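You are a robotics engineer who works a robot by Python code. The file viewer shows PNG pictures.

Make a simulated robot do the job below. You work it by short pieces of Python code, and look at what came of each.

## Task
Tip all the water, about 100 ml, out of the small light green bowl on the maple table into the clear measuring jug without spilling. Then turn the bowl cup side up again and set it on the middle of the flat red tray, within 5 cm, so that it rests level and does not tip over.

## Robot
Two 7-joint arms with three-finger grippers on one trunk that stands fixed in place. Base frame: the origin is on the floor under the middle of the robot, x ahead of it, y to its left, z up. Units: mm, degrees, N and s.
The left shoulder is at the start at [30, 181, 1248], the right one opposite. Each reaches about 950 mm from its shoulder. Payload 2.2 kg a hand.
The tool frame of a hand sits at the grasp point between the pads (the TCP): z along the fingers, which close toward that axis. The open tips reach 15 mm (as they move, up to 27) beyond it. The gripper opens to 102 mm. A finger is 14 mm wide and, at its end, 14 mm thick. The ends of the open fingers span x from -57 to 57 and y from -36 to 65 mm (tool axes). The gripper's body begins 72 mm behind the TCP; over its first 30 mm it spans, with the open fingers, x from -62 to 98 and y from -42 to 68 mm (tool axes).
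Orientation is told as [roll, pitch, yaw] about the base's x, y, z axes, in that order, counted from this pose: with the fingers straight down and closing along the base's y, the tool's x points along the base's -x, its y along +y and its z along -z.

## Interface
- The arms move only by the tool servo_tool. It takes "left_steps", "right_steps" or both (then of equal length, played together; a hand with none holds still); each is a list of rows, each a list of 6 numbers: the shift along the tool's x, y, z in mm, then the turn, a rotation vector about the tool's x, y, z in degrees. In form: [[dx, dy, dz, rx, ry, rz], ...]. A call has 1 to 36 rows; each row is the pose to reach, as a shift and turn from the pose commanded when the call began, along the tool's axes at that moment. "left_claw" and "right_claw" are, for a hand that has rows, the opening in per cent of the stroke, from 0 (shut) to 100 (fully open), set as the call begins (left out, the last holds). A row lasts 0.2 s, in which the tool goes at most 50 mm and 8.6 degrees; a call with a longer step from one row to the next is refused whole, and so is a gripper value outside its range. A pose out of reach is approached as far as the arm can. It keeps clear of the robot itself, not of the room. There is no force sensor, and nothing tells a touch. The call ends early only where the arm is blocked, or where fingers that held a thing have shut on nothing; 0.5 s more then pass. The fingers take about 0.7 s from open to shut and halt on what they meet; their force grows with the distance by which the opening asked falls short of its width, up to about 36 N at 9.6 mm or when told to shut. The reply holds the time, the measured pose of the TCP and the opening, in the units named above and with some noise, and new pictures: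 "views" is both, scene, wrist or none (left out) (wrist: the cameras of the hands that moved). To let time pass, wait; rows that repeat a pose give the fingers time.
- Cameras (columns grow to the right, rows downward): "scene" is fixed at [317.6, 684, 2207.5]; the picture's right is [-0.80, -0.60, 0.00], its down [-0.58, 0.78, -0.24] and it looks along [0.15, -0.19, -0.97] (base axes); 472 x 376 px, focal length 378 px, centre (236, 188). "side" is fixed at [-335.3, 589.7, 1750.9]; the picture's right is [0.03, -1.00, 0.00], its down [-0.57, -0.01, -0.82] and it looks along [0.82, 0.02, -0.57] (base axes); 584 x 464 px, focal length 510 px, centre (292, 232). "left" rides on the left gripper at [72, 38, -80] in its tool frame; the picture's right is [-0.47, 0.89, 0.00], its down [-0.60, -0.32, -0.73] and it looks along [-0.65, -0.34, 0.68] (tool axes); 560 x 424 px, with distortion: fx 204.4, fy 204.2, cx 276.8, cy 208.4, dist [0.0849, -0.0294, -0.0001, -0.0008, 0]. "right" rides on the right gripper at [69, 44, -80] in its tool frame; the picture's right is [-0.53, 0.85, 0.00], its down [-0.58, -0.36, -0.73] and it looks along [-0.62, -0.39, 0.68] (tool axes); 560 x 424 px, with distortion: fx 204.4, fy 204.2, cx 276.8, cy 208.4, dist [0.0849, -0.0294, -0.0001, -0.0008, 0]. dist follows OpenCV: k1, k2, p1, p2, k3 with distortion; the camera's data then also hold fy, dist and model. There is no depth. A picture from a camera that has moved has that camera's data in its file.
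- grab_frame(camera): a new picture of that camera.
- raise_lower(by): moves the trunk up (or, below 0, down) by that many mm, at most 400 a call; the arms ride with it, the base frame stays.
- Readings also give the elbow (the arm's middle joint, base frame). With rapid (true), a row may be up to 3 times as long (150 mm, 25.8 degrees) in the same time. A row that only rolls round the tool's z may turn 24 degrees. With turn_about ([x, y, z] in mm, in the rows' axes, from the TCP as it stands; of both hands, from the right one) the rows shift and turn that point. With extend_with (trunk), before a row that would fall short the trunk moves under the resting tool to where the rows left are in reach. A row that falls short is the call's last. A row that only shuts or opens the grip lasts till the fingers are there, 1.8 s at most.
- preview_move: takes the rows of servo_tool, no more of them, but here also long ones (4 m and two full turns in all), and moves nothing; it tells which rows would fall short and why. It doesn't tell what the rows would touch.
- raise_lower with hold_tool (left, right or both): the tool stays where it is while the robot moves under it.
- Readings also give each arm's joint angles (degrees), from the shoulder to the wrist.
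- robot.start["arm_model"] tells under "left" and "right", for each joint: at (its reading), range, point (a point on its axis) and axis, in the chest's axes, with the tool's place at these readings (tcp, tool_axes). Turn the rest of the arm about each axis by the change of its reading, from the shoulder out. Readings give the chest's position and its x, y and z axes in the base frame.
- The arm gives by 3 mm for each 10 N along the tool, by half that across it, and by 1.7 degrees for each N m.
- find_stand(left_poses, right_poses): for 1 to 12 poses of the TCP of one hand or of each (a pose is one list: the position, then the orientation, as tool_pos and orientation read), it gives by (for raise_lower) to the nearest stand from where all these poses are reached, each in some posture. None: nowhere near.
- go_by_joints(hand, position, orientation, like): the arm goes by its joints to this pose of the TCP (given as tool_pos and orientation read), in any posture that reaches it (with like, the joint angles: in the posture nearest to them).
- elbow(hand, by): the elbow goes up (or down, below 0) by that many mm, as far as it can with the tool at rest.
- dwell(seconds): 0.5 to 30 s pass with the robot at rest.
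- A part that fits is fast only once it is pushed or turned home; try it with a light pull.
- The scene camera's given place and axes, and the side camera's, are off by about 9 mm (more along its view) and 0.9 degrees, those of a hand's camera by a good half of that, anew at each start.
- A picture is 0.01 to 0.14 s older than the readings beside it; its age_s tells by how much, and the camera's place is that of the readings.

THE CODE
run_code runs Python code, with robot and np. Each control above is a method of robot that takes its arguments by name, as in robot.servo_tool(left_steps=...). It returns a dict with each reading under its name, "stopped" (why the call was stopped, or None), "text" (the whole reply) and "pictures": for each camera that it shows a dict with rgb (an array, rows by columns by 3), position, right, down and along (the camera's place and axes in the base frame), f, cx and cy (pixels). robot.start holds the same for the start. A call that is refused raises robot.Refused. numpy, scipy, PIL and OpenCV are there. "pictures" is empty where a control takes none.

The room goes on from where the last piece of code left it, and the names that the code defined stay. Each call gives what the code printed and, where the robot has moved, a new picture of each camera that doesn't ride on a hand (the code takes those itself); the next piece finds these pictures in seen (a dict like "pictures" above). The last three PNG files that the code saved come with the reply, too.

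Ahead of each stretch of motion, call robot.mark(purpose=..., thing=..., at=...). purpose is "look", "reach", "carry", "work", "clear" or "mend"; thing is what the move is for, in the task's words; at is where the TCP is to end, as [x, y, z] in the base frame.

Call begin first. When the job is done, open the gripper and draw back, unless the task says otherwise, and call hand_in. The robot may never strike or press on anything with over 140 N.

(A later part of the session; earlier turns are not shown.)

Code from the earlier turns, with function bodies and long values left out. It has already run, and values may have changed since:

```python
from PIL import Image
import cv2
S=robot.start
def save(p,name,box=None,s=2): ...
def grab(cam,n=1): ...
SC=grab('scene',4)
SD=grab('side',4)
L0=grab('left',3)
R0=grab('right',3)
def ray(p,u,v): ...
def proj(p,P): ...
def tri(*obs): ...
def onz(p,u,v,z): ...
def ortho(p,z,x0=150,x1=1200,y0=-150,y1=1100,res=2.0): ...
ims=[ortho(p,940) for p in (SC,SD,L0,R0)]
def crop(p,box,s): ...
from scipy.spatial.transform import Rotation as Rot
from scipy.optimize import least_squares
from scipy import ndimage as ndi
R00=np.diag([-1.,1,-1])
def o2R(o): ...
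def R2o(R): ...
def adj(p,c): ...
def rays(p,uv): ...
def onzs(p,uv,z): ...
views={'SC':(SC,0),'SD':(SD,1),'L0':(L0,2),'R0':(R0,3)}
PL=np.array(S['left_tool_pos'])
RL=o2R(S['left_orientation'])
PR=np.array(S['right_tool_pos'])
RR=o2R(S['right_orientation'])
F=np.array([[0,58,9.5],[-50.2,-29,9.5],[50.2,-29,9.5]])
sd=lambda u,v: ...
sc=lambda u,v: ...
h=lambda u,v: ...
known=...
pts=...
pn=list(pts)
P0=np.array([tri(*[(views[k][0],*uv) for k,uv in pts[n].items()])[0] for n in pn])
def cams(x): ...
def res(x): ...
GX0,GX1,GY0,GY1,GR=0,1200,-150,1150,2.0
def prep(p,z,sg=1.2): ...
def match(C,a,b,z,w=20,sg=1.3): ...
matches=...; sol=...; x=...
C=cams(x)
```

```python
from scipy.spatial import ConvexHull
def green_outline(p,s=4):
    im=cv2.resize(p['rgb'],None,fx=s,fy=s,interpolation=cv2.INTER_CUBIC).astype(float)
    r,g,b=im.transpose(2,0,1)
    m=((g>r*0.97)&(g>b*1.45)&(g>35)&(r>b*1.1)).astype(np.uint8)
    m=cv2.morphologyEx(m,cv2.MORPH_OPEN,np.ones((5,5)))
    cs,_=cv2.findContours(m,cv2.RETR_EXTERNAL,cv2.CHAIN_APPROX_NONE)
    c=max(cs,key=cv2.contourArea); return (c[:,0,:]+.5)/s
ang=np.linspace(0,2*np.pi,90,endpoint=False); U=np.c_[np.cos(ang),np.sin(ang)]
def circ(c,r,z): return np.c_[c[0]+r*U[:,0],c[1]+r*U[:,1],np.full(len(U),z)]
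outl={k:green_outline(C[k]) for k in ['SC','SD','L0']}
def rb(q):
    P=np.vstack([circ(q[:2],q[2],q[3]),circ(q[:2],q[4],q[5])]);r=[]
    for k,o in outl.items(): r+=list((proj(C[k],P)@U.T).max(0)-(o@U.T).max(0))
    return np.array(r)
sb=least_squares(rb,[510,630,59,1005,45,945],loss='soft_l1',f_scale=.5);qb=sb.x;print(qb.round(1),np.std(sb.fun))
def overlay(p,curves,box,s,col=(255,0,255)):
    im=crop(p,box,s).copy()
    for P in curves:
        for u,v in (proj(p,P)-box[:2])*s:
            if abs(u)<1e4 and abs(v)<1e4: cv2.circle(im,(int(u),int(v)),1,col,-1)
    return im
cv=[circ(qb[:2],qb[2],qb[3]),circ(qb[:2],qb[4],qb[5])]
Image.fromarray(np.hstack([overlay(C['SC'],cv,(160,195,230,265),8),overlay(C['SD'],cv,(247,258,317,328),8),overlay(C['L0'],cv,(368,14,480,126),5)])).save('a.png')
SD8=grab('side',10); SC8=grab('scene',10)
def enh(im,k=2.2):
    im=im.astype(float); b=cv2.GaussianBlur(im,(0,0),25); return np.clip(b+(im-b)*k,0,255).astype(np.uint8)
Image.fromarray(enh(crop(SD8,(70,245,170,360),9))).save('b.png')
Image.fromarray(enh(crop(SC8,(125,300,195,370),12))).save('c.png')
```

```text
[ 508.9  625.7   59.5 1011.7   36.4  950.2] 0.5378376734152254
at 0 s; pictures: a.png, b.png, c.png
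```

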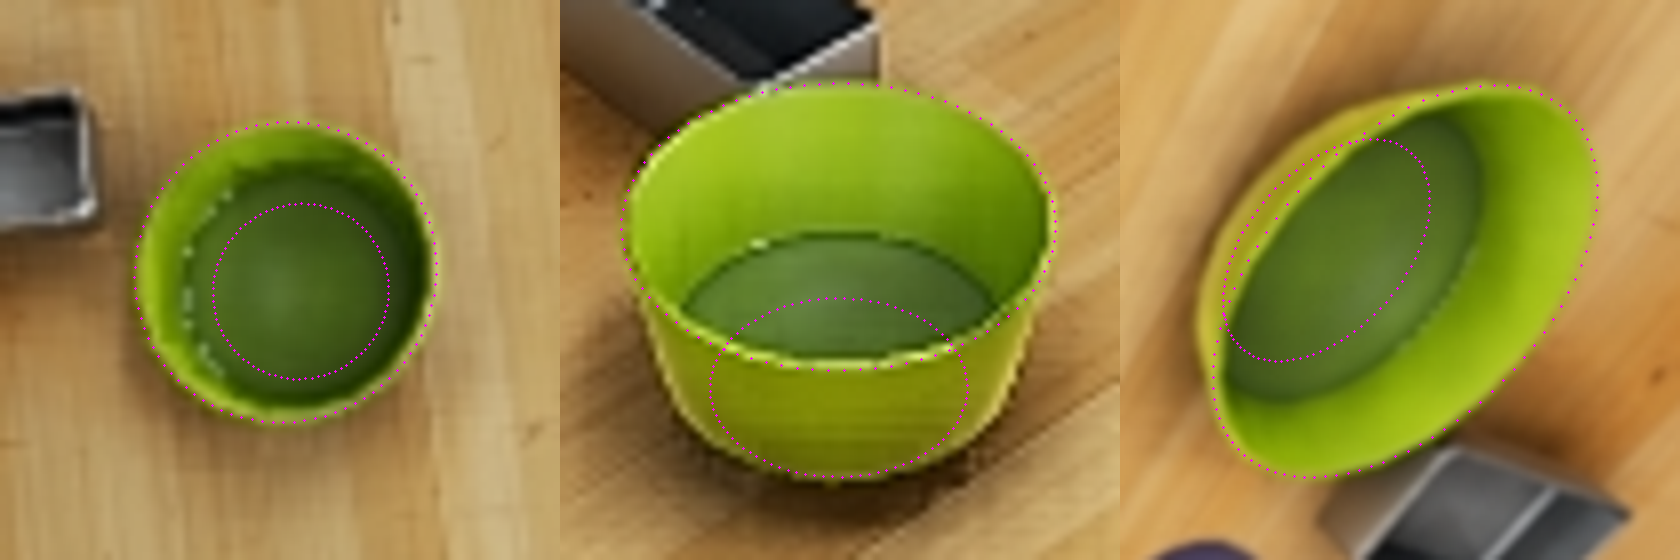

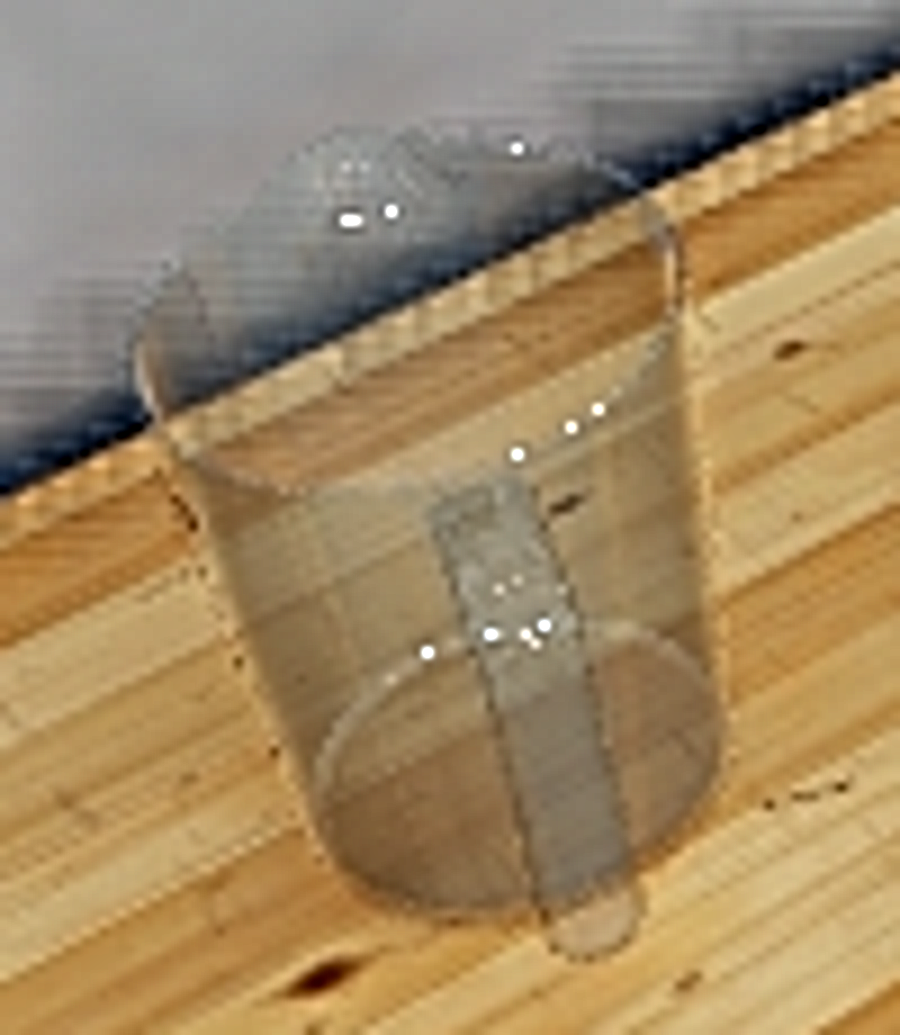

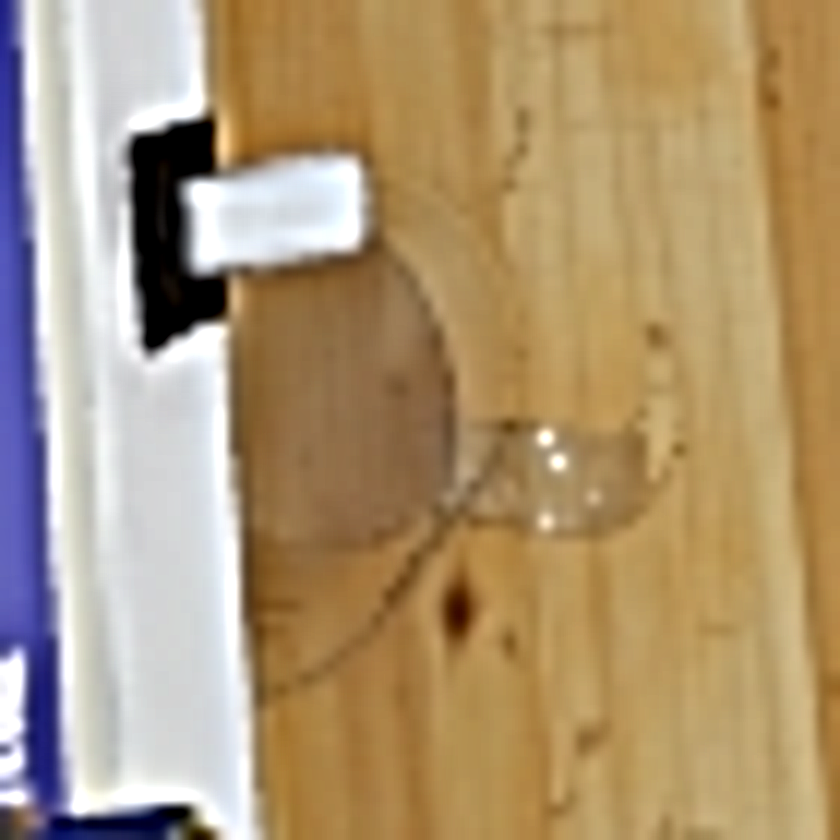

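```python
jr_sd=np.array([(135,360),(160,430),(230,478),(300,492),(400,487),(517,456),(598,412),(665,340),(683,270),(655,200),(590,162),(517,146),(165,280)])/9+[70,245]
jb_sd=np.array([(312,800),(335,870),(400,912),(470,920),(660,858),(710,795),(724,740),(700,665),(630,625),(427,652),(350,715)])/9+[70,245]
jr_sc=np.array([(270,698),(340,660),(400,590),(500,440)])/12+[125,300]
jb_sc=np.array([(385,240),(430,305),(455,390),(450,460)])/12+[125,300]
def fitc(P):
    A=np.c_[2*P[:,:2],np.ones(len(P))];s=np.linalg.lstsq(A,(P[:,:2]**2).sum(1),rcond=None)[0];r=np.sqrt(s[2]+s[0]**2+s[1]**2)
    return s[:2].round(1),round(r,1),np.std(np.linalg.norm(P[:,:2]-s[:2],axis=1)).round(2)
print('base',fitc(onzs(C['SD'],jb_sd,944)))
for z in (1060,1070,1080,1090,1100): print(z,fitc(onzs(C['SD'],jr_sd,z)))
# water
w_sd=np.array([(682,305),(720,266),(770,242),(840,232),(910,243),(960,268),(995,302)],float);w_sd[:,0]-=560;w_sd=w_sd/8+[247,258]
w_l=np.array([(1450,115),(1478,150),(1480,215),(1445,295),(1385,360),(1320,397),(1270,402),(1235,388)],float);w_l[:,0]-=1120;w_l=w_l/5+[368,14]
for z in (960,965,970,975): print('w',z,np.linalg.norm(onzs(C['SD'],w_sd,z)[:,:2]-qb[:2],axis=1).round(1),np.linalg.norm(onzs(C['L0'],w_l,z)[:,:2]-qb[:2],axis=1).round(1))
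# silhouette-bound radius at each height
s_sd=np.array([(632,270),(646,322),(660,372),(680,412),(720,449),(780,474),(840,480),(900,472),(960,445),(1000,407),(1022,360),(1036,315),(1049,268)],float);s_sd[:,0]-=560;s_sd=s_sd/8+[247,258]
from scipy.interpolate import CubicSpline
s_sd=CubicSpline(np.arange(len(s_sd)),s_sd)(np.linspace(0,len(s_sd)-1,200))
s_l=np.array([(1410,93),(1340,118),(1280,158),(1230,215),(1203,280),(1197,340),(1207,395)],float);s_l[:,0]-=1120;s_l=s_l/5+[368,14]
s_l=CubicSpline(np.arange(len(s_l)),s_l)(np.linspace(0,len(s_l)-1,200))
for z in range(1005,940,-5):
    d=np.linalg.norm(onzs(C['SD'],s_sd,z)[:,:2]-qb[:2],axis=1);e=np.linalg.norm(onzs(C['L0'],s_l,z)[:,:2]-qb[:2],axis=1)
    print(z,d[:100].min().round(1),d[100:].min().round(1),e[:100].min().round(1),e[100:].min().round(1))
cj=fitc(onzs(C['SD'],jb_sd,944))[0]
cv=[circ(cj,48,944),circ(cj,58.5,1080)]
Image.fromarray(np.hstack([overlay(dict(C['SD'],rgb=SD8['rgb']),cv,(70,245,170,365),7),overlay(dict(C['SC'],rgb=SC8['rgb']),cv,(115,300,185,370),12)])).save('a.png')
```

```text
base (array([428.3, 954. ]), np.float64(48.7), np.float64(0.8))
1060 (array([458.3, 967.5]), np.float64(61.2), np.float64(0.4))
1070 (array([446.7, 962. ]), np.float64(60.3), np.float64(0.39))
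1080 (array([435.2, 956.6]), np.float64(59.4), np.float64(0.39))
1090 (array([423.7, 951.1]), np.float64(58.5), np.float64(0.38))
1100 (array([412.2, 945.6]), np.float64(57.7), np.float64(0.38))
w 960 [50.4 52.5 53.9 54.3 53.6 52.1 50.7] [48.7 49.3 49.7 50.2 50.5 50.5 48.9 47.5]
w 965 [47.9 48.2 48.6 48.6 48.4 47.9 48.1] [48.3 47.8 47.  46.8 47.2 48.  47.5 47.1]
w 970 [45.9 44.3 43.4 42.9 43.2 44.1 46. ] [48.1 46.5 44.5 43.4 43.9 45.5 46.2 47. ]
w 975 [44.5 40.7 38.4 37.2 38.3 40.7 44.5] [48.1 45.4 42.  40.1 40.7 43.3 45.1 47. ]
1005 57.7 58.7 61.2 60.3
1000 56.8 57.8 59.6 59.2
995 56.0 56.9 58.1 58.1
990 55.2 56.1 56.7 57.2
985 54.4 55.2 55.5 56.2
980 53.6 54.2 54.2 55.0
975 52.8 53.2 52.9 53.8
970 51.8 52.0 51.5 52.4
965 50.7 50.7 50.0 50.9
960 47.5 47.5 48.3 49.1
955 42.5 42.5 46.5 47.2
950 37.4 37.4 44.4 45.1
945 32.3 32.3 42.2 42.7
at 0 s; pictures: a.png
```

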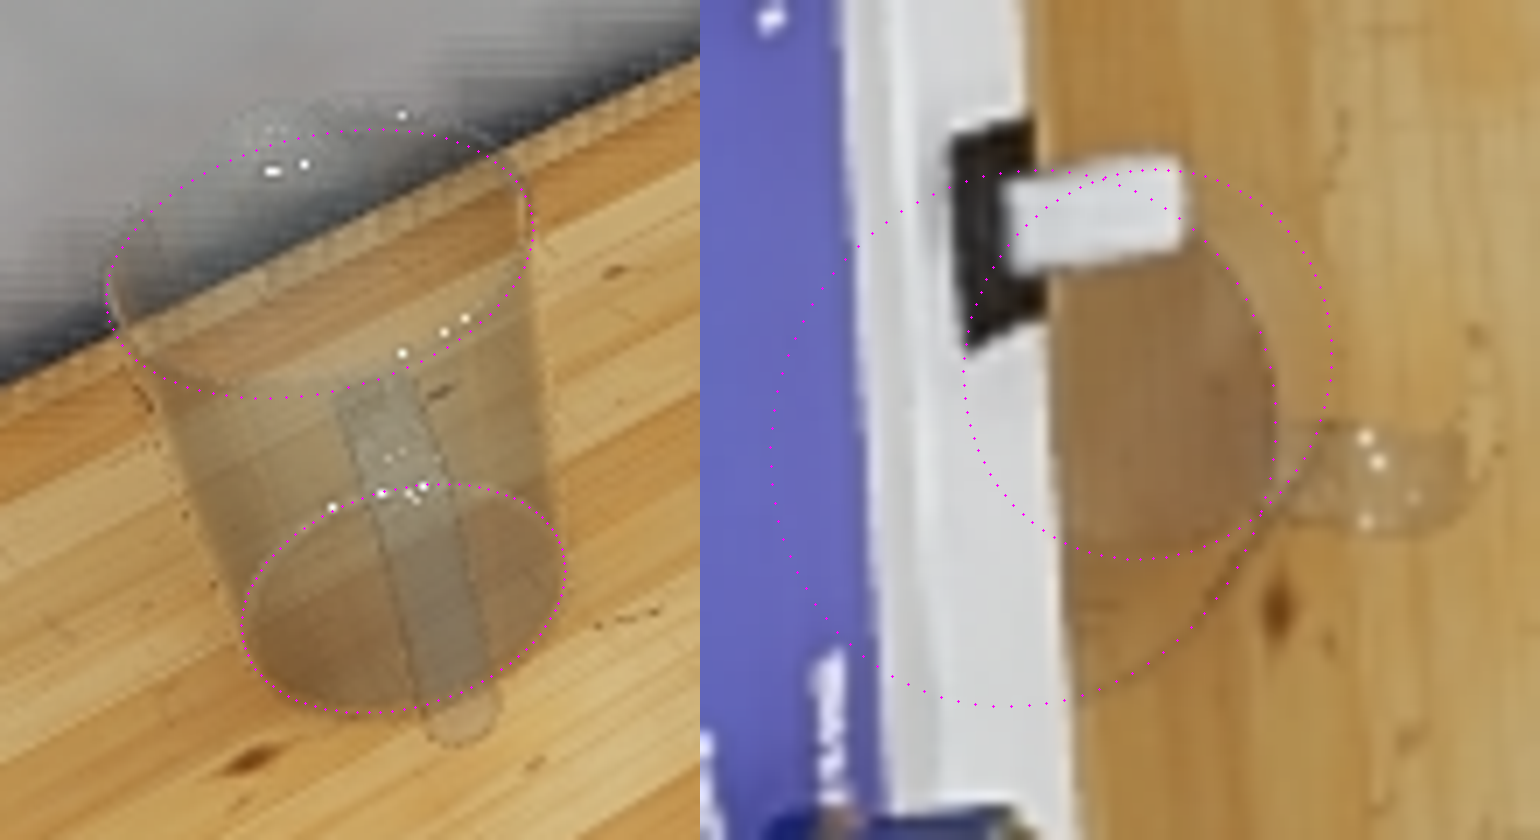

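```python
AM=S['arm_model']['left'];q0=np.array(AM['at']);rng=np.array(AM['range']);JP=np.array(AM['point']);JA=np.array(AM['axis']);JA/=np.linalg.norm(JA,axis=1)[:,None]
CP=np.array(S['chest position']);CA=np.array(S['chest axes']).T
def fk(q,dz=0):
    R=np.eye(3);t=np.zeros(3);ps=[];ax=[]
    for i in range(7):
        ps.append(R@JP[i]+t);ax.append(R@JA[i])
        Ri=Rot.from_rotvec(JA[i]*np.radians(q[i]-q0[i])).as_matrix()
        t=t+R@(JP[i]-Ri@JP[i]);R=R@Ri
    o=CP+[0,0,dz]
    return o+CA@(R@np.array(AM['tcp'])+t),CA@R@np.array(AM['tool_axes']).T,o+np.array(ps)@CA.T,np.array(ax)@CA.T
p,R,ps,ax=fk(q0);print(p,ps.round())
best=max((np.linalg.norm(fk([0,0,a,b,0,0,0])[2][5]-ps[1]),a,b) for a in range(-26,40,2) for b in range(2,50,2));print(best)
for a,b in [(0,2),(0,10),(0,20),(5,20),(5,30),(8,40)]: print(a,b,np.linalg.norm(fk([0,0,a,b,0,0,0])[2][5]-ps[1]).round(1))
# shelf front edges, as lines along the wall
n=np.array([.705,.709,0]);
def edge(o1,o2):
    A=[];b=[]
    for o in (o1,o2):
        c,d=ray(*o);c2=np.array([c@n,c[2]]);d2=np.array([d@n,d[2]]);m=np.array([d2[1],-d2[0]]);A.append(m);b.append(m@c2)
    return np.linalg.solve(A,b).round()
print('light shelf',edge((C['SC'],365/3,400/3),(C['SD'],700/2.5,108/2.5)),'yellow',edge((C['SC'],340/3,400/3),(C['SD'],200/2.5,70/2.5)))
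print('handle',tri((C['SC'],125+640/12,300+470/12),(C['SD'],70+597/9,245+950/9)),tri((C['SC'],125+557/12,300+470/12),(C['SD'],70+508/9,245+585/9)))
Rz=lambda a:Rot.from_euler('z',a,degrees=True).as_matrix();Ry=lambda a:Rot.from_euler('y',a,degrees=True).as_matrix();Rx=lambda a:Rot.from_euler('x',a,degrees=True).as_matrix()
# bowl frame: origin rim centre, z up, grip on +x
def graspT(beta,inner=210,depth=7,slope=10.3):
    Rb=np.diag([-1.,1,-1])@Rz(-inner)   # tool azimuth 'inner' points to -x
    R=Ry(slope)@Rx(beta)@Rb
    return np.array([57.7-depth*np.tan(np.radians(slope)),0,-depth]),R
TR=np.array([882.6,256.7]);SH=ps[1]
for beta in (0,15,25,35):
    g,Rg=graspT(beta);w=g-228.5*Rg[:,2];aw=np.degrees(np.arctan2(w[1],w[0]))
    for short in (0,15,30,45):
        Rb=Rz(185-aw);c=np.r_[TR-short*np.array([.996,.09]),1024]
        pose=list(c+Rb@g)+list(R2o(Rb@Rg))
        print(beta,short,np.linalg.norm(c+Rb@w-SH).round(),robot.find_stand(left_poses=[[float(v) for v in pose]])['text'])
```

```text
[ 344.87853  409.42545 1375.0037 ] [[  31.  123. 1091.]
 [  31.  181. 1249.]
 [  -8.  233. 1424.]
 [  13.  304. 1600.]
 [ 119.  346. 1626.]
 [ 345.  409. 1604.]
 [ 345.  409. 1534.]]
(np.float64(725.9772825512259), -12, 18)
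0 2 721.3
0 10 724.0
0 20 722.4
5 20 719.1
5 30 710.7
8 40 692.8
light shelf [ 886. 1499.] yellow [ 878. 1583.]
handle (array([347.2, 914.2, 971. ]), [5.4, 5.4]) (array([ 358.2,  912.8, 1071.5]), [1.1, 1.1])
0 0 758.0 by: None
0 15 743.0 by: None
0 30 728.0 by: None
0 45 713.0 by: None
15 0 743.0 by: None
15 15 728.0 by: None
15 30 713.0 by: None
15 45 698.0 by: None
25 0 721.0 by: None
25 15 706.0 by: None
25 30 691.0 by: None
25 45 676.0 by: 0.0
35 0 698.0 by: None
35 15 683.0 by: 0.0
35 30 668.0 by: 0.0
35 45 653.0 by: 0.0
at 0 s; pictures: scene, side
```

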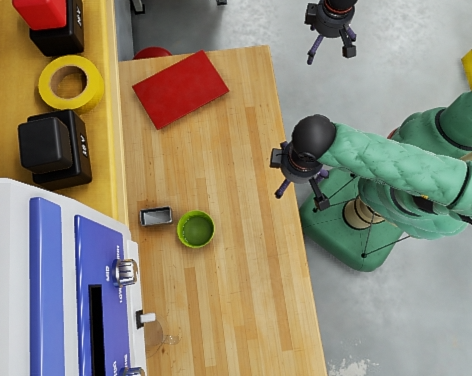

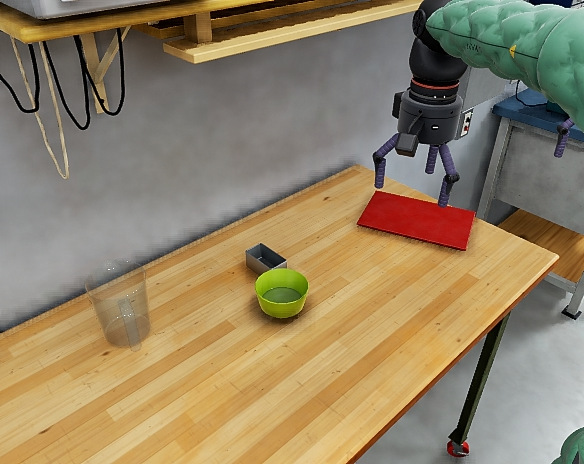

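```python
def row(P0,R0_,P,R): return [float(v) for v in np.r_[R0_.T@(P-P0),np.degrees(Rot.from_matrix(R0_.T@R).as_rotvec())]]
for beta in (0,25,30,35,40,-30,-40,-45):
    g,Rg=graspT(beta);w=g-228.5*Rg[:,2];aw=np.degrees(np.arctan2(w[1],w[0]))
    Rb=Rz(185-aw);c=np.r_[TR,1024]
    r=robot.preview_move(left_steps=[row(PL,RL,c+Rb@g,Rb@Rg)])
    print(beta,np.linalg.norm(c+Rb@w-SH).round(),R2o(Rb@Rg).round(),r['text'])
print(r.keys())
```

```text
0 758.0 [-5. -9. 35.] left hand would fall short: row 1 (row 1: the arm is stretched; short by 44.0 mm and 3.0 degrees; no clear posture reaches the last pose from here; it does with the tool turned by [17.0, -25.0, 3.0] degrees about the base axes; with extend_with the robot looks for a place from which the rows are in reach)
25 721.0 [-27.   3.  78.] every row is in reach
30 710.0 [-31.   5.  82.] every row is in reach
35 698.0 [-36.   7.  85.] every row is in reach
40 687.0 [-40.   9.  87.] every row is in reach
-30 710.0 [ 22. -24. -18.] every row is in reach
-40 687.0 [ 31. -28. -28.] every row is in reach
-45 676.0 [ 36. -30. -33.] every row is in reach
dict_keys(['stopped', 'text', 'every row is in reach', 'pictures'])
at 0 s; pictures: scene, side
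```

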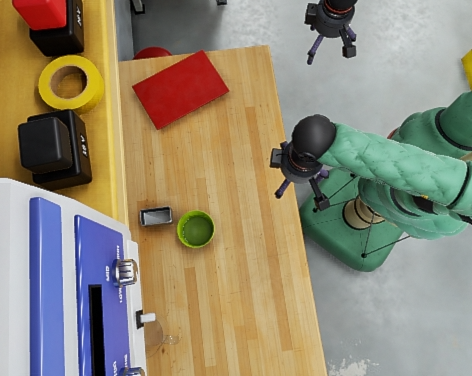

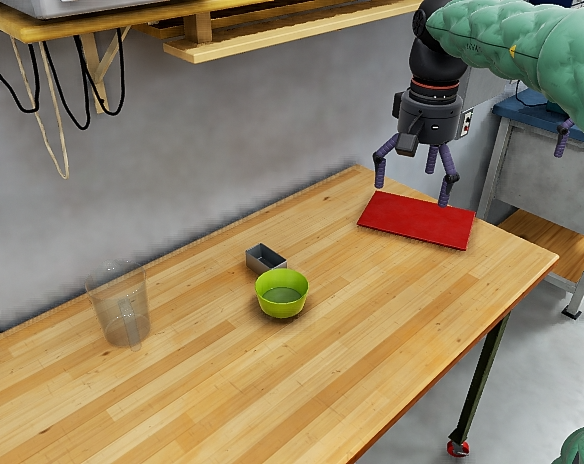

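```python
from scipy.optimize import minimize
# knuckle place in the tool frame
o,d=ray(C['SD'],*sd(222,345));o=RL.T@(o-PL);d=RL.T@d;print('knuckle',(o-d*o[0]/d[0]).round(1))
o,d=ray(C['SD'],*sd(255,358));o=RL.T@(o-PL);d=RL.T@d;print('pad top',(o-d*o[0]/d[0]).round(1))
SL=np.radians(10.3)
def sdist(P):  # distance to mid wall (+ outside), rim at z=0
    r=np.hypot(P[:,0],P[:,1]);return (r-57.9-P[:,2]*np.tan(SL))*np.cos(SL)
def settle(beta,depth,t=2.5,open_=5.0):
    zs=np.linspace(-20,22,43)
    def pose(v):
        return np.array([57.9-depth*np.tan(SL)+v[0],0,-depth]),Rz(v[2])@Ry(10.3+v[1])@Rx(beta)@R00@Rz(-210)
    def pen(v):
        g,R=pose(v);out=[]
        for a,s in ((210,1),(90,-1),(-30,-1)):
            r=open_/2+7;P=g+np.c_[np.full(43,r*np.cos(np.radians(a))),np.full(43,r*np.sin(np.radians(a))),zs]@R.T
            dd=np.hypot(sdist(P),np.clip(P[:,2]+t/2,0,None)*max(np.sin(np.radians(abs(beta))),.3));out.append(np.clip(7+t/2-dd,0,None))
        return np.array(out)
    s=minimize(lambda v:(pen(v)**2).sum(),[0,0,0],method='Nelder-Mead',options=dict(initial_simplex=np.vstack([np.zeros(3),np.eye(3)])))
    return s.x.round(2),pen(s.x)[:,::6].round(1)
for b in (0,33): print(b,*settle(b,13))
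def ik(P,R,q,it=60):
    q=q.copy()
    for i in range(it):
        p,Rc,ps,ax=fk(q);e=np.r_[(P-p)/300,Rot.from_matrix(R@Rc.T).as_rotvec()]
        if np.linalg.norm(e)<1e-4:break
        J=np.vstack([np.cross(ax,p-ps).T/300,ax.T]);dq=np.degrees(J.T@np.linalg.solve(J@J.T+1e-3*np.eye(6),e))
        q=np.clip(q+dq*min(1,8/abs(dq).max()),rng[:,0],rng[:,1])
    return q,np.linalg.norm(e)*300
def interp(P0,R0_,P1,R1,s): return P0+(P1-P0)*s,Rot.from_rotvec(Rot.from_matrix(R1@R0_.T).as_rotvec()*s).as_matrix()@R0_
BC=np.array([508.9,625.7,1011.7]);JUG=np.array([428.3,954,1086.])
def tilt(az,th): return Rz(az)@Ry(th)@Rz(-az)
dirv=lambda a:np.array([np.cos(np.radians(a)),np.sin(np.radians(a)),0])
for inner in (210,90,-30):
    g,Rg=graspT(33,inner,13);print('inner',inner,'cam in bowl frame',(g+Rg@[72,40,-80]).round())
    Rb=Rz(290);way=[(PL,RL),(BC+Rb@g,Rb@Rg)]
    for th in (15,30,45,60,75,90,105):
        Rb=tilt(180,th)@Rz(330);lip=JUG+[8,-5,35];c=lip-Rb@(58*dirv(-150));way.append((c+Rb@g,Rb@Rg))
    q=q0.copy()
    for a,b in zip(way[:-1],way[1:]):
        for s in np.linspace(.2,1,5): q,e=ik(*interp(*a,*b,s),q)
        pp=fk(q)[2];print(q.round(),round(e,1),np.linalg.norm(pp[5]-SH).round(),pp[5].round(),pp[3].round())
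```

```text
knuckle [  0.   65.9 -37.6]
pad top [  0.   57.4 -34.3]
0 [2.44 0.09 0.  ] [[0.6 1.1 1.2 1.2 1.1 1.1 1.1 1.1]
 [0.3 0.6 0.6 0.6 0.6 0.6 0.6 0.6]
 [0.3 0.6 0.6 0.6 0.6 0.6 0.6 0.6]]
33 [ 2.25 -0.34  1.34] [[1.3 1.6 1.2 1.  1.  1.2 1.6 2.3]
 [0.  0.  0.1 0.6 1.  1.2 1.2 1.1]
 [0.  1.1 1.4 1.2 0.8 0.3 0.  0. ]]
inner 210 cam in bowl frame [148. -42.  39.]
[ 39.   2.  69.  53. -49.  13. 136.] 0.0 509.0 [ 423.  499. 1187.] [ 184.  371. 1405.]
[ 52.  71. -13.  15. -14.  48. 128.] 26.6 726.0 [ 446.  773. 1305.] [ 249.  489. 1268.]
[ 56.  68. -11.  18.   2.  40. 123.] 0.7 726.0 [ 412.  796. 1310.] [ 229.  501. 1280.]
[ 58. 118. -26.   2.  13. 115. 144.] 798.9 709.0 [398. 698. 933.] [ 215.  416. 1022.]
[ 61. 118. -26.   2.  21. 115. 160.] 847.7 709.0 [374. 712. 929.] [ 203.  423. 1019.]
[ 69. 118. -26.   2.  49. 106. 172.] 829.2 709.0 [278. 754. 913.] [ 155.  444. 1012.]
[ 72. 118. -26.   2.  54.  93. 172.] 789.2 709.0 [243. 765. 909.] [ 137.  450. 1010.]
[ 74. 118. -26.   2.  56.  81. 172.] 756.3 709.0 [218. 772. 906.] [ 125.  453. 1008.]
inner 90 cam in bowl frame [  21. -104.   22.]
[ 39.   9.  54.  66. -69.  10.  37.] 0.0 509.0 [ 423.  499. 1187.] [ 195.  388. 1425.]
[ 52.  74. -14.  12. -14.  50.   7.] 25.5 725.0 [ 445.  773. 1304.] [ 251.  488. 1256.]
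[ 56.  68. -11.  18.   2.  40.   3.] 0.7 726.0 [ 412.  796. 1310.] [ 229.  501. 1280.]
[ 58. 118. -26.   2.  13. 115.  24.] 798.9 709.0 [398. 698. 933.] [ 215.  416. 1022.]
[ 61. 118. -26.   2.  21. 115.  40.] 847.6 709.0 [374. 712. 929.] [ 203.  423. 1019.]
[ 63. 118. -26.   2.  27. 115.  60.] 907.1 709.0 [351. 723. 924.] [ 192.  428. 1017.]
[ 64. 118. -26.   2.  27. 115.  78.] 972.3 709.0 [339. 729. 922.] [ 186.  431. 1016.]
[ 64. 118. -26.   2.  22. 115.  91.] 1029.1 709.0 [337. 730. 922.] [ 185.  432. 1016.]
inner -30 cam in bowl frame [33. 16. 98.]
[ 39.  16.  38.  78. -93.  10. -59.] 0.0 509.0 [ 423.  499. 1187.] [ 206.  404. 1442.]
[  52.   72.  -13.   14.  -14.   49. -112.] 26.4 725.0 [ 446.  773. 1305.] [ 250.  489. 1265.]
[  56.   68.  -11.   18.    2.   40. -117.] 0.8 726.0 [ 412.  796. 1310.] [ 229.  501. 1280.]
[ 58. 118. -26.   2.  13. 115. -96.] 798.9 709.0 [398. 698. 933.] [ 215.  416. 1022.]
[ 61. 118. -26.   2.  21. 115. -80.] 847.6 709.0 [374. 712. 929.] [ 203.  423. 1019.]
[ 63. 118. -26.   2.  27. 115. -60.] 907.1 709.0 [351. 723. 924.] [ 192.  428. 1017.]
[ 64. 118. -26.   2.  27. 115. -42.] 972.3 709.0 [339. 729. 922.] [ 186.  431. 1016.]
[ 64. 118. -26.   2.  22. 115. -29.] 1029.1 709.0 [337. 730. 922.] [ 185.  432. 1016.]
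at 0 s; pictures: none, as the robot has not moved
```

```python
# bowl volume against tilt
gx_,gy_,gz_=np.mgrid[-58:58:1.5,-58:58:1.5,-67:0:1.0];rr=np.hypot(gx_,gy_)
rin=np.interp(gz_,[-67,-64,-60,-55,-50,-47,0],[15,29,38,44,47,48,56.5]);V=np.c_[gx_[rr<rin],gz_[rr<rin]]
def cap(th): t=np.radians(th);return ((-(V[:,0]-56.5)*np.sin(t)+V[:,1]*np.cos(t))<0).sum()*2.25e-3
print('water',(V[:,1]<-47).sum()*2.25e-3,[(t,round(cap(t))) for t in range(0,95,5)])
BETA=33
def graspT2(beta=BETA,depth=13):
    return np.array([57.9-depth*np.tan(SL)+2.25,0,-depth]),Rz(1.3)@Ry(10.0)@Rx(beta)@R00@Rz(-90)
g,Rg=graspT2()
prof=[(59.3,0),(57.4,-12),(55.6,-22),(53.9,-32),(51.9,-42),(50.5,-47),(47.5,-52),(42.5,-57),(37.4,-62),(32.3,-67),(30,-70)]
bowlpts=np.vstack([circ([0,0],r,z) for r,z in prof])
handpts=np.vstack([circ([0,0],50,z) for z in range(-72,-280,-15)]+[np.array([72,40,-88])+24*Rot.random(100,random_state=1).apply([1,0,0])]+[np.array([[-66,y,z] for y in(-22,0,22) for z in (-85,-110,-135)])])
hd=dirv(210)
jugpts=np.vstack([circ(JUG,59-10*k/14,1086-10*k) for k in range(15)]+[JUG+hd*r+dirv(300)*s+[0,0,z] for r,z in[(60,-5),(70,-5),(80,-6),(90,-10),(100,-20),(100,-50)] for s in(-12,0,12)]+[JUG-hd*r for r in (62,68,74)])
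from scipy.spatial import cKDTree
JT=cKDTree(jugpts)
UAZ=190;GAZ=335
def pourpose(th,zadd=0):
    Rb=tilt(UAZ,th)@Rz(GAZ)
    du=np.interp(th,[0,20,40,55,80,110],[-45,-32,-18,-12,-10,-5]);dv=np.interp(th,[0,20,40,50,70],[50,32,12,4,0]);dz=np.interp(th,[0,20,40,50,60,70,80,110],[88,72,51,41,32,25,22,22])+zadd
    lip=JUG+du*dirv(UAZ)+dv*dirv(UAZ+90)+[0,0,dz]
    return lip-Rb@(58*dirv(UAZ-GAZ)),Rb
tool=lambda c,Rb:(c+Rb@g,Rb@Rg)
for PICK in (300,315):
    Pg,Rgr=tool(BC,Rz(PICK));print(PICK,Pg,R2o(Rgr))
    way=[(PL,RL),(Pg-90*Rgr[:,2],Rgr),(Pg,Rgr),(Pg+[0,0,50],Rgr)]+[tool(*pourpose(th)) for th in (0,10,20,30,40,50,60,70,80,90,100,110)]
    q=q0.copy()
    for a,b in zip(way[:-1],way[1:]):
        for s in np.linspace(.1,1,10): q,e=ik(*interp(*a,*b,s),q,20)
        pp=fk(q)[2];Rb=b[1]@Rg.T;c=b[0]-Rb@g
        print(q.round(),round(e,1),np.linalg.norm(b[0]-228.5*b[1][:,2]-SH).round(),pp[5].round(),'bowl clr',JT.query(c+bowlpts@Rb.T)[0].min().round(),'hand clr',JT.query(b[0]+handpts@b[1].T)[0].min().round())
```

```text
water 95.89725 [(0, 498), (5, 455), (10, 408), (15, 362), (20, 316), (25, 269), (30, 223), (35, 178), (40, 138), (45, 105), (50, 75), (55, 52), (60, 34), (65, 20), (70, 10), (75, 3), (80, 0), (85, 0), (90, 0)]
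300 [537.7937498  575.65455733 998.7       ] [ 11.87326798 -32.43651243  24.86602518]
[ 33.  -1.  48.  81. -78.  21.  60.] 0.0 466.0 [ 414.  446. 1262.] bowl clr 250.0 hand clr 347.0
[ 36.  13.  49.  67. -82.  18.  62.] 0.0 519.0 [ 449.  483. 1187.] bowl clr 224.0 hand clr 310.0
[ 35.  11.  41.  75. -74.  20.  54.] 0.0 516.0 [ 449.  483. 1237.] bowl clr 221.0 hand clr 312.0
[ 44.  66. -10.  22. -34.  58.  21.] 74.1 807.0 [ 519.  711. 1334.] bowl clr 31.0 hand clr 135.0
[ 46.  65. -10.  22. -28.  51.  22.] 52.5 783.0 [ 496.  730. 1339.] bowl clr 29.0 hand clr 123.0
[ 49.  64. -10.  22. -21.  44.  22.] 31.1 759.0 [ 472.  749. 1338.] bowl clr 27.0 hand clr 110.0
[ 52.  64. -10.  22. -12.  36.  19.] 9.7 736.0 [ 446.  770. 1330.] bowl clr 22.0 hand clr 94.0
[ 55.  82. -19.   2.   1.  41.  13.] 0.0 714.0 [ 412.  781. 1313.] bowl clr 18.0 hand clr 78.0
[ 57. 118. -26.   2.   7. 115.  24.] 837.3 697.0 [411. 690. 936.] bowl clr 16.0 hand clr 64.0
[ 59. 118. -26.   2.  12. 115.  35.] 865.2 679.0 [393. 701. 932.] bowl clr 15.0 hand clr 54.0
[ 60. 118. -26.   2.  16. 115.  45.] 897.3 666.0 [379. 709. 930.] bowl clr 16.0 hand clr 45.0
[ 61. 118. -26.   2.  17. 115.  56.] 932.6 656.0 [369. 714. 928.] bowl clr 21.0 hand clr 41.0
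[ 62. 118. -26.   2.  17. 115.  65.] 969.2 650.0 [362. 718. 926.] bowl clr 29.0 hand clr 39.0
[ 62. 118. -26.   2.  15. 115.  73.] 1004.2 649.0 [355. 721. 925.] bowl clr 37.0 hand clr 37.0
[ 63. 118. -26.   2.  13. 115.  78.] 1034.2 653.0 [348. 725. 924.] bowl clr 40.0 hand clr 34.0
315 [549.76193283 584.83806717 998.7       ] [ 11.87326798 -32.43651243  39.86602518]
[ 28.   9.  40.  80. -78.  33.  75.] 0.0 498.0 [ 463.  427. 1262.] bowl clr 259.0 hand clr 358.0
[ 33.  22.  39.  68. -82.  29.  75.] 0.0 545.0 [ 488.  472. 1187.] bowl clr 224.0 hand clr 313.0
[ 31.  18.  35.  72. -75.  31.  69.] 0.0 542.0 [ 488.  472. 1237.] bowl clr 221.0 hand clr 316.0
[ 44.  73. -14.  12. -33.  62.  18.] 72.9 807.0 [ 519.  710. 1334.] bowl clr 31.0 hand clr 135.0
[ 46.  72. -14.  12. -26.  56.  19.] 51.6 783.0 [ 495.  730. 1338.] bowl clr 29.0 hand clr 123.0
[ 49.  72. -14.  12. -19.  49.  19.] 30.5 759.0 [ 472.  749. 1338.] bowl clr 27.0 hand clr 110.0
[ 52.  72. -14.  12. -11.  42.  18.] 9.3 736.0 [ 446.  770. 1329.] bowl clr 22.0 hand clr 94.0
[ 55.  82. -19.   2.   1.  41.  13.] 0.0 714.0 [ 412.  781. 1313.] bowl clr 18.0 hand clr 78.0
[ 57. 118. -26.   2.   7. 115.  24.] 837.3 697.0 [411. 690. 936.] bowl clr 16.0 hand clr 64.0
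[ 59. 118. -26.   2.  12. 115.  35.] 865.2 679.0 [393. 701. 932.] bowl clr 15.0 hand clr 54.0
[ 60. 118. -26.   2.  16. 115.  45.] 897.3 666.0 [379. 709. 930.] bowl clr 16.0 hand clr 45.0
[ 61. 118. -26.   2.  17. 115.  56.] 932.6 656.0 [369. 714. 928.] bowl clr 21.0 hand clr 41.0
[ 62. 118. -26.   2.  17. 115.  65.] 969.2 650.0 [362. 718. 926.] bowl clr 29.0 hand clr 39.0
[ 62. 118. -26.   2.  15. 115.  73.] 1004.2 649.0 [355. 721. 925.] bowl clr 37.0 hand clr 37.0
[ 63. 118. -26.   2.  13. 115.  78.] 1034.2 653.0 [348. 725. 924.] bowl clr 40.0 hand clr 34.0
at 0 s; pictures: none, as the robot has not moved
```

```python
UAZ=173;GAZ=318
for th in range(0,111,10):
    c,Rb=pourpose(th);b=tool(c,Rb)
    print(th,np.linalg.norm(b[0]-228.5*b[1][:,2]-SH).round(),'bowl clr',JT.query(c+bowlpts@Rb.T)[0].min().round(),'hand clr',JT.query(b[0]+handpts@b[1].T)[0].min().round())
CUR=[PL.copy(),RL.copy()]
ease=lambda s:0.5-0.5*np.cos(np.pi*np.clip(s,0,1))
def rows_of(poses): return [row(CUR[0],CUR[1],P,R) for P,R in poses]
def check(poses):
    ps_=[tuple(CUR)]+list(poses)
    d=[np.linalg.norm(a[0]-b[0]) for a,b in zip(ps_[:-1],ps_[1:])];an=[np.degrees(Rot.from_matrix(a[1].T@b[1]).magnitude()) for a,b in zip(ps_[:-1],ps_[1:])]
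    t=robot.preview_move(left_steps=rows_of(poses))['text'];print('rows',len(poses),'max step',round(max(d),1),round(max(an),1),t);return t.startswith('every row')
def run(poses,claw=None):
    global LAST
    kw={} if claw is None else {'left_claw':claw}
    r=robot.servo_tool(left_steps=rows_of(poses),**kw);LAST=r
    P,R=np.array(r['left_tool_pos']),o2R(r['left_orientation'])
    print(r['text']);print('stopped',r['stopped'],'err',(P-poses[-1][0]).round(1),np.degrees(Rot.from_matrix(R@poses[-1][1].T).as_rotvec()).round(2))
    CUR[:]=[P,R] if r['stopped'] else list(poses[-1])
    return r
Pg,Rgr=tool(BC,Rz(GAZ));Pp=Pg-75*Rgr[:,2]
def bez(ctrl,s):
    c=[np.array(p,float) for p in ctrl]
    while len(c)>1:c=[a+(b-a)*s for a,b in zip(c[:-1],c[1:])]
    return c[0]
N=14
poses=[(bez([PL,Pp-120*Rgr[:,2],Pp],ease(i/N)),interp(PL,RL,Pp,Rgr,ease(i/N))[1]) for i in range(1,N+1)]
if check(poses):
    robot.mark(purpose='reach',thing='small light green bowl',at=[float(v) for v in Pg])
    r1=run(poses,40)
    L1=grab('left',3);SD1=grab('side',3);SC1=grab('scene',3)
    cv=[circ(BC,59.3,BC[2]),circ(JUG,59,1086),circ(JUG,48.5,944)]
    Image.fromarray(overlay(adj(L1,x[12:18]),cv,(0,0,560,424),2.5)).save('a.png')
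    save(SD1,'b.png',(220,130,460,340),5)
```

```text
0 742.0 bowl clr 31.0 hand clr 135.0
10 730.0 bowl clr 29.0 hand clr 123.0
20 718.0 bowl clr 27.0 hand clr 110.0
30 708.0 bowl clr 22.0 hand clr 94.0
40 700.0 bowl clr 18.0 hand clr 78.0
50 694.0 bowl clr 16.0 hand clr 64.0
60 686.0 bowl clr 15.0 hand clr 54.0
70 682.0 bowl clr 16.0 hand clr 45.0
80 679.0 bowl clr 21.0 hand clr 41.0
90 678.0 bowl clr 29.0 hand clr 39.0
100 681.0 bowl clr 37.0 hand clr 37.0
110 686.0 bowl clr 40.0 hand clr 34.0
rows 14 max step 46.4 6.4 every row is in reach
t: 4.2
left_tool_pos: [531.6, 550.3, 1063.4]
left_orientation: [12.2, -32.6, 42.7]
left_opening: 38.7
left_joint angles: [27.7, 10.5, 40.2, 77.1, -77.8, 35.1, 77.0]
left_elbow: [208.9, 364.4, 1472.2]
right_tool_pos: [489.3, 79.7, 1363.0]
right_orientation: [-0.2, 0.2, 0.0]
right_opening: 99.6
right_joint angles: [-38.6, 32.9, 0.9, 71.6, -15.6, 87.5, 41.0]
right_elbow: [213.7, -142.2, 1570.1]
left joints allow a turn about the tool's z of: [260.0, -120.0]
trunk travel left (down, up): [-332.0, 208.0]
chest position: [4.3, 2.1, 1246.1]
chest axes: [[1.0, 0.0, -0.0029], [0.0, 1.0, -0.0017], [0.0029, 0.0017, 1.0]]
stopped None err [-1.9  1.4  2.8] [0.31 0.07 0.01]
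at 4 s; pictures: scene, side, a.png, b.png
```

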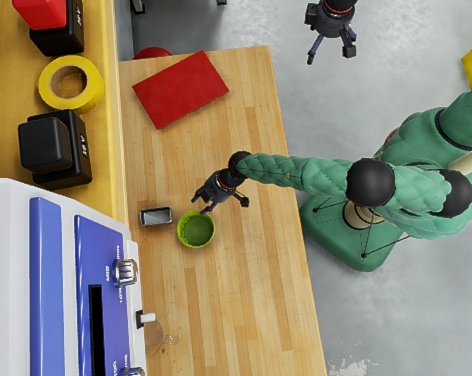

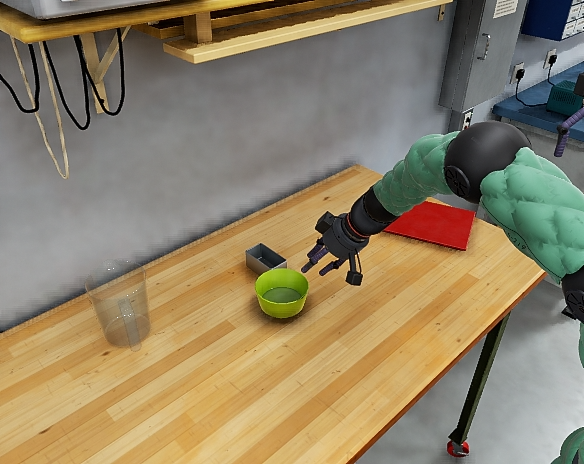

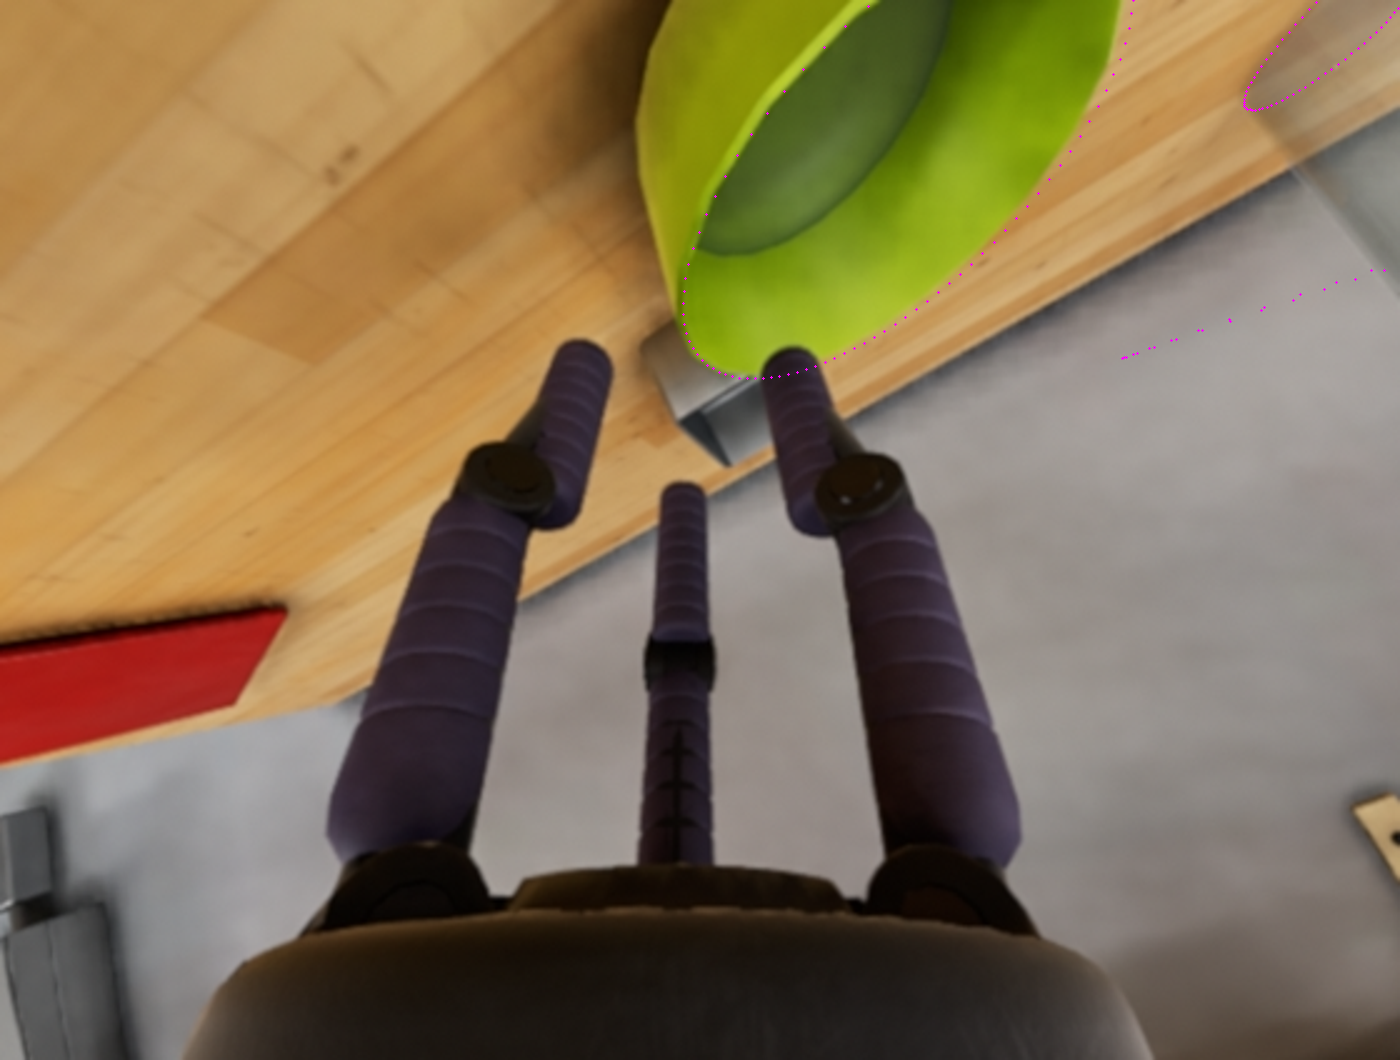

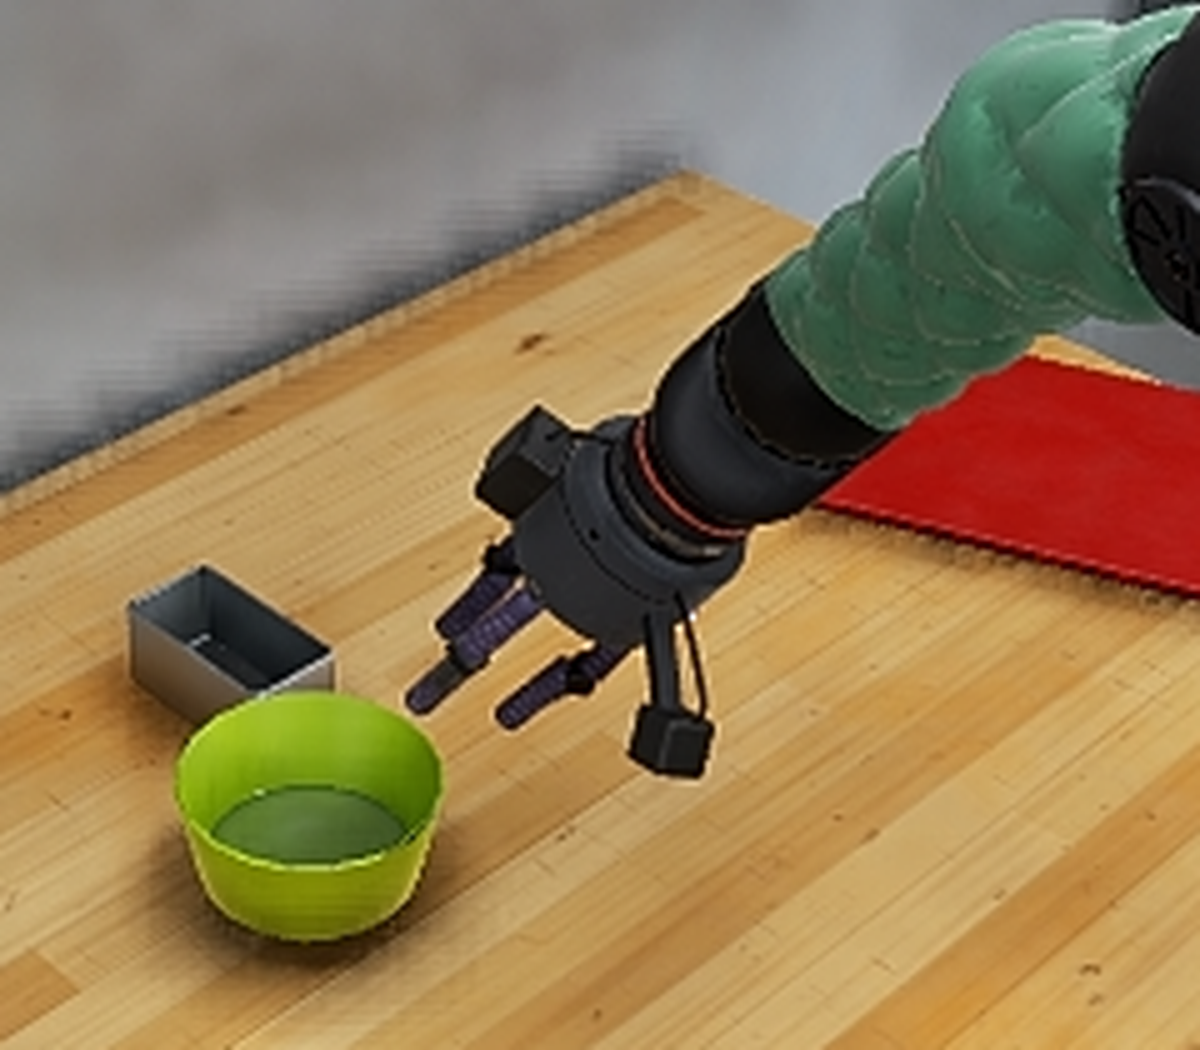

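```python
views['L1']=(L1,2)
P1,R1=np.array(r1['left_tool_pos']),o2R(r1['left_orientation'])
F1=np.array([[26.35*np.cos(np.radians(a)),26.35*np.sin(np.radians(a)),20.8] for a in (90,210,-30)])
s5=lambda u,v:(220+u/5,130+v/5);h25=lambda u,v:(u/2.5,v/2.5)
print(proj(C['SD'],P1+F1@R1.T),s5(421,701),s5(511,715));print(proj(adj(L1,x[12:18]),P1+F1@R1.T)*2.5)
known+=[('SD',s5(421,701),P1+R1@F1[0],.5),('SD',s5(511,715),P1+R1@F1[2],.5),('L1',h25(792,374),P1+R1@F1[0],2),('L1',h25(583,367),P1+R1@F1[2],2),('L1',h25(684,500),P1+R1@F1[1],2)]
pts['t1']['L1']=h25(236,704);pts['t2']['L1']=h25(287,610);pts['tin1']['L1']=h25(731,466)
sol=least_squares(res,x,loss='soft_l1');x=sol.x
for it in range(2):
    C=cams(x)
    matches=[match(C,a,b,x[24]) for a,b in [('SC','SD'),('SC','L0'),('SD','L0'),('SC','R0'),('SC','L1'),('SD','L1'),('L0','L1')]]
    print([len(m[2]) for m in matches]); matches=[m for m in matches if len(m[2])]
    sol=least_squares(res,x,loss='soft_l1');x=sol.x
C=cams(x);print(x[:24].reshape(4,6).round(2),x[24],x[25:].reshape(-1,3).round(1),sol.cost)
rim_l1=np.array([(1121,5),(1112,55),(1085,118),(1040,185),(985,250),(920,303),(850,350),(745,378),(700,365),(680,325),(679,280),(690,235),(707,185),(735,135),(770,88),(812,45),(855,5)])/2.5
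rim_sd=np.array([(622,230),(650,152),(730,100),(840,80),(950,102),(1025,155),(1054,230),(1025,302),(950,350),(840,371),(730,350),(650,298)],float);rim_sd[:,0]-=560;rim_sd=rim_sd/8+[247,258]
rim_l0=np.array([(1490,82),(1560,105),(1597,190),(1570,290),(1490,400),(1400,458),(1310,478),(1240,455),(1213,380)],float);rim_l0[:,0]-=1120;rim_l0=rim_l0/5+[368,14]
def rr_(q):
    r=[]
    for k,uv,s in(('L1',rim_l1,.6),('SD',rim_sd,1),('L0',rim_l0,1),('SC',outl['SC'][::30],1.5)): r+=list((np.linalg.norm(onzs(C[k],uv,q[2])[:,:2]-q[:2],axis=1)-q[3])/s)
    return np.array(r)
s=least_squares(rr_,[*BC,59]);print(s.x.round(1),s.fun.round(1))
for z in (1007,1009,1011,1013):print(z,fitc(onzs(C['L1'],rim_l1,z)))
print('jug',fitc(onzs(C['SD'],jb_sd,x[24]+2)),[(z,fitc(onzs(C['SD'],jr_sd,z))) for z in (1083,1086,1089)])
BC2=s.x[:3]
Pg,Rgr=tool(BC2,Rz(GAZ))
fing=lambda P,R,r:[P+np.array([[r*np.cos(np.radians(a)),r*np.sin(np.radians(a)),z] for z in range(-22,28,2)])@R.T for a in (90,210,-30)]
Image.fromarray(overlay(C['L1'],[BC2+bowlpts]+fing(Pg,Rgr,26.4),(160,0,480,200),4)).save('a.png')
```

```text
[[304.10739575 269.98770403]
 [309.87513887 255.85992162]
 [321.3331768  272.8230913 ]] (304.2, 270.2) (322.2, 273.0)
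[[801.73323172 385.74672779]
 [694.47732948 505.48310172]
 [600.19596481 379.14734618]]
[81, 36, 51, 14, 2, 3, 2]
[81, 36, 51, 14, 2, 3, 2]
[[ 8.12  2.39  1.01 -0.05 -0.07 -0.61]
 [ 3.02  1.3  -6.57 -0.22  0.16 -0.67]
 [ 0.71  6.56  2.4  -0.01 -0.19  0.19]
 [-0.18 -0.27  5.74 -0.1  -0.11  0.36]] 940.2607788908409 [[1034.5  359.6  951.4]
 [ 849.4  431.8  951.2]
 [ 740.   154.5  951.3]
 [ 923.9   81.9  951.4]
 [ 742.1  -93.1  939.9]
 [1230.7  401.7  940.4]
 [ 696.2  689.1  986.8]
 [ 661.3  723.5  986.9]] 53.164044356808084
[ 510.5  626.4 1010.8   60.2] [-2.  -1.7 -0.6 -0.1  3.4 -0.4  2.1 -0.2  1.  -0.7 -0.6 -0.4  1.5  1.9
  1.5  0.3  0.1 -0.4  0.  -0.3 -0.2 -1.1 -1.8 -1.1  0.3  0.4  0.8  0.1
  0.2  0.9 -0.2 -0.6 -0.9  1.1  0.  -0.9 -0.1 -0.5 -0.8 -1.1 -0.8 -0.5
 -0.5 -0.1 -0.2  0.1  0.  -0.6  0.3 -0.2 -0.1 -0.7 -0.8]
1007 (array([513.8, 632. ]), np.float64(63.0), np.float64(0.82))
1009 (array([512.3, 629. ]), np.float64(61.6), np.float64(0.8))
1011 (array([510.8, 626.1]), np.float64(60.3), np.float64(0.79))
1013 (array([509.3, 623.1]), np.float64(59.0), np.float64(0.77))
jug (array([428.6, 955.8]), np.float64(48.9), np.float64(0.8)) [(1083, (array([430.6, 956.1]), np.float64(59.2), np.float64(0.38))), (1086, (array([427.1, 954.4]), np.float64(59.0), np.float64(0.38))), (1089, (array([423.7, 952.8]), np.float64(58.7), np.float64(0.38)))]
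at 4 s; pictures: a.png
```

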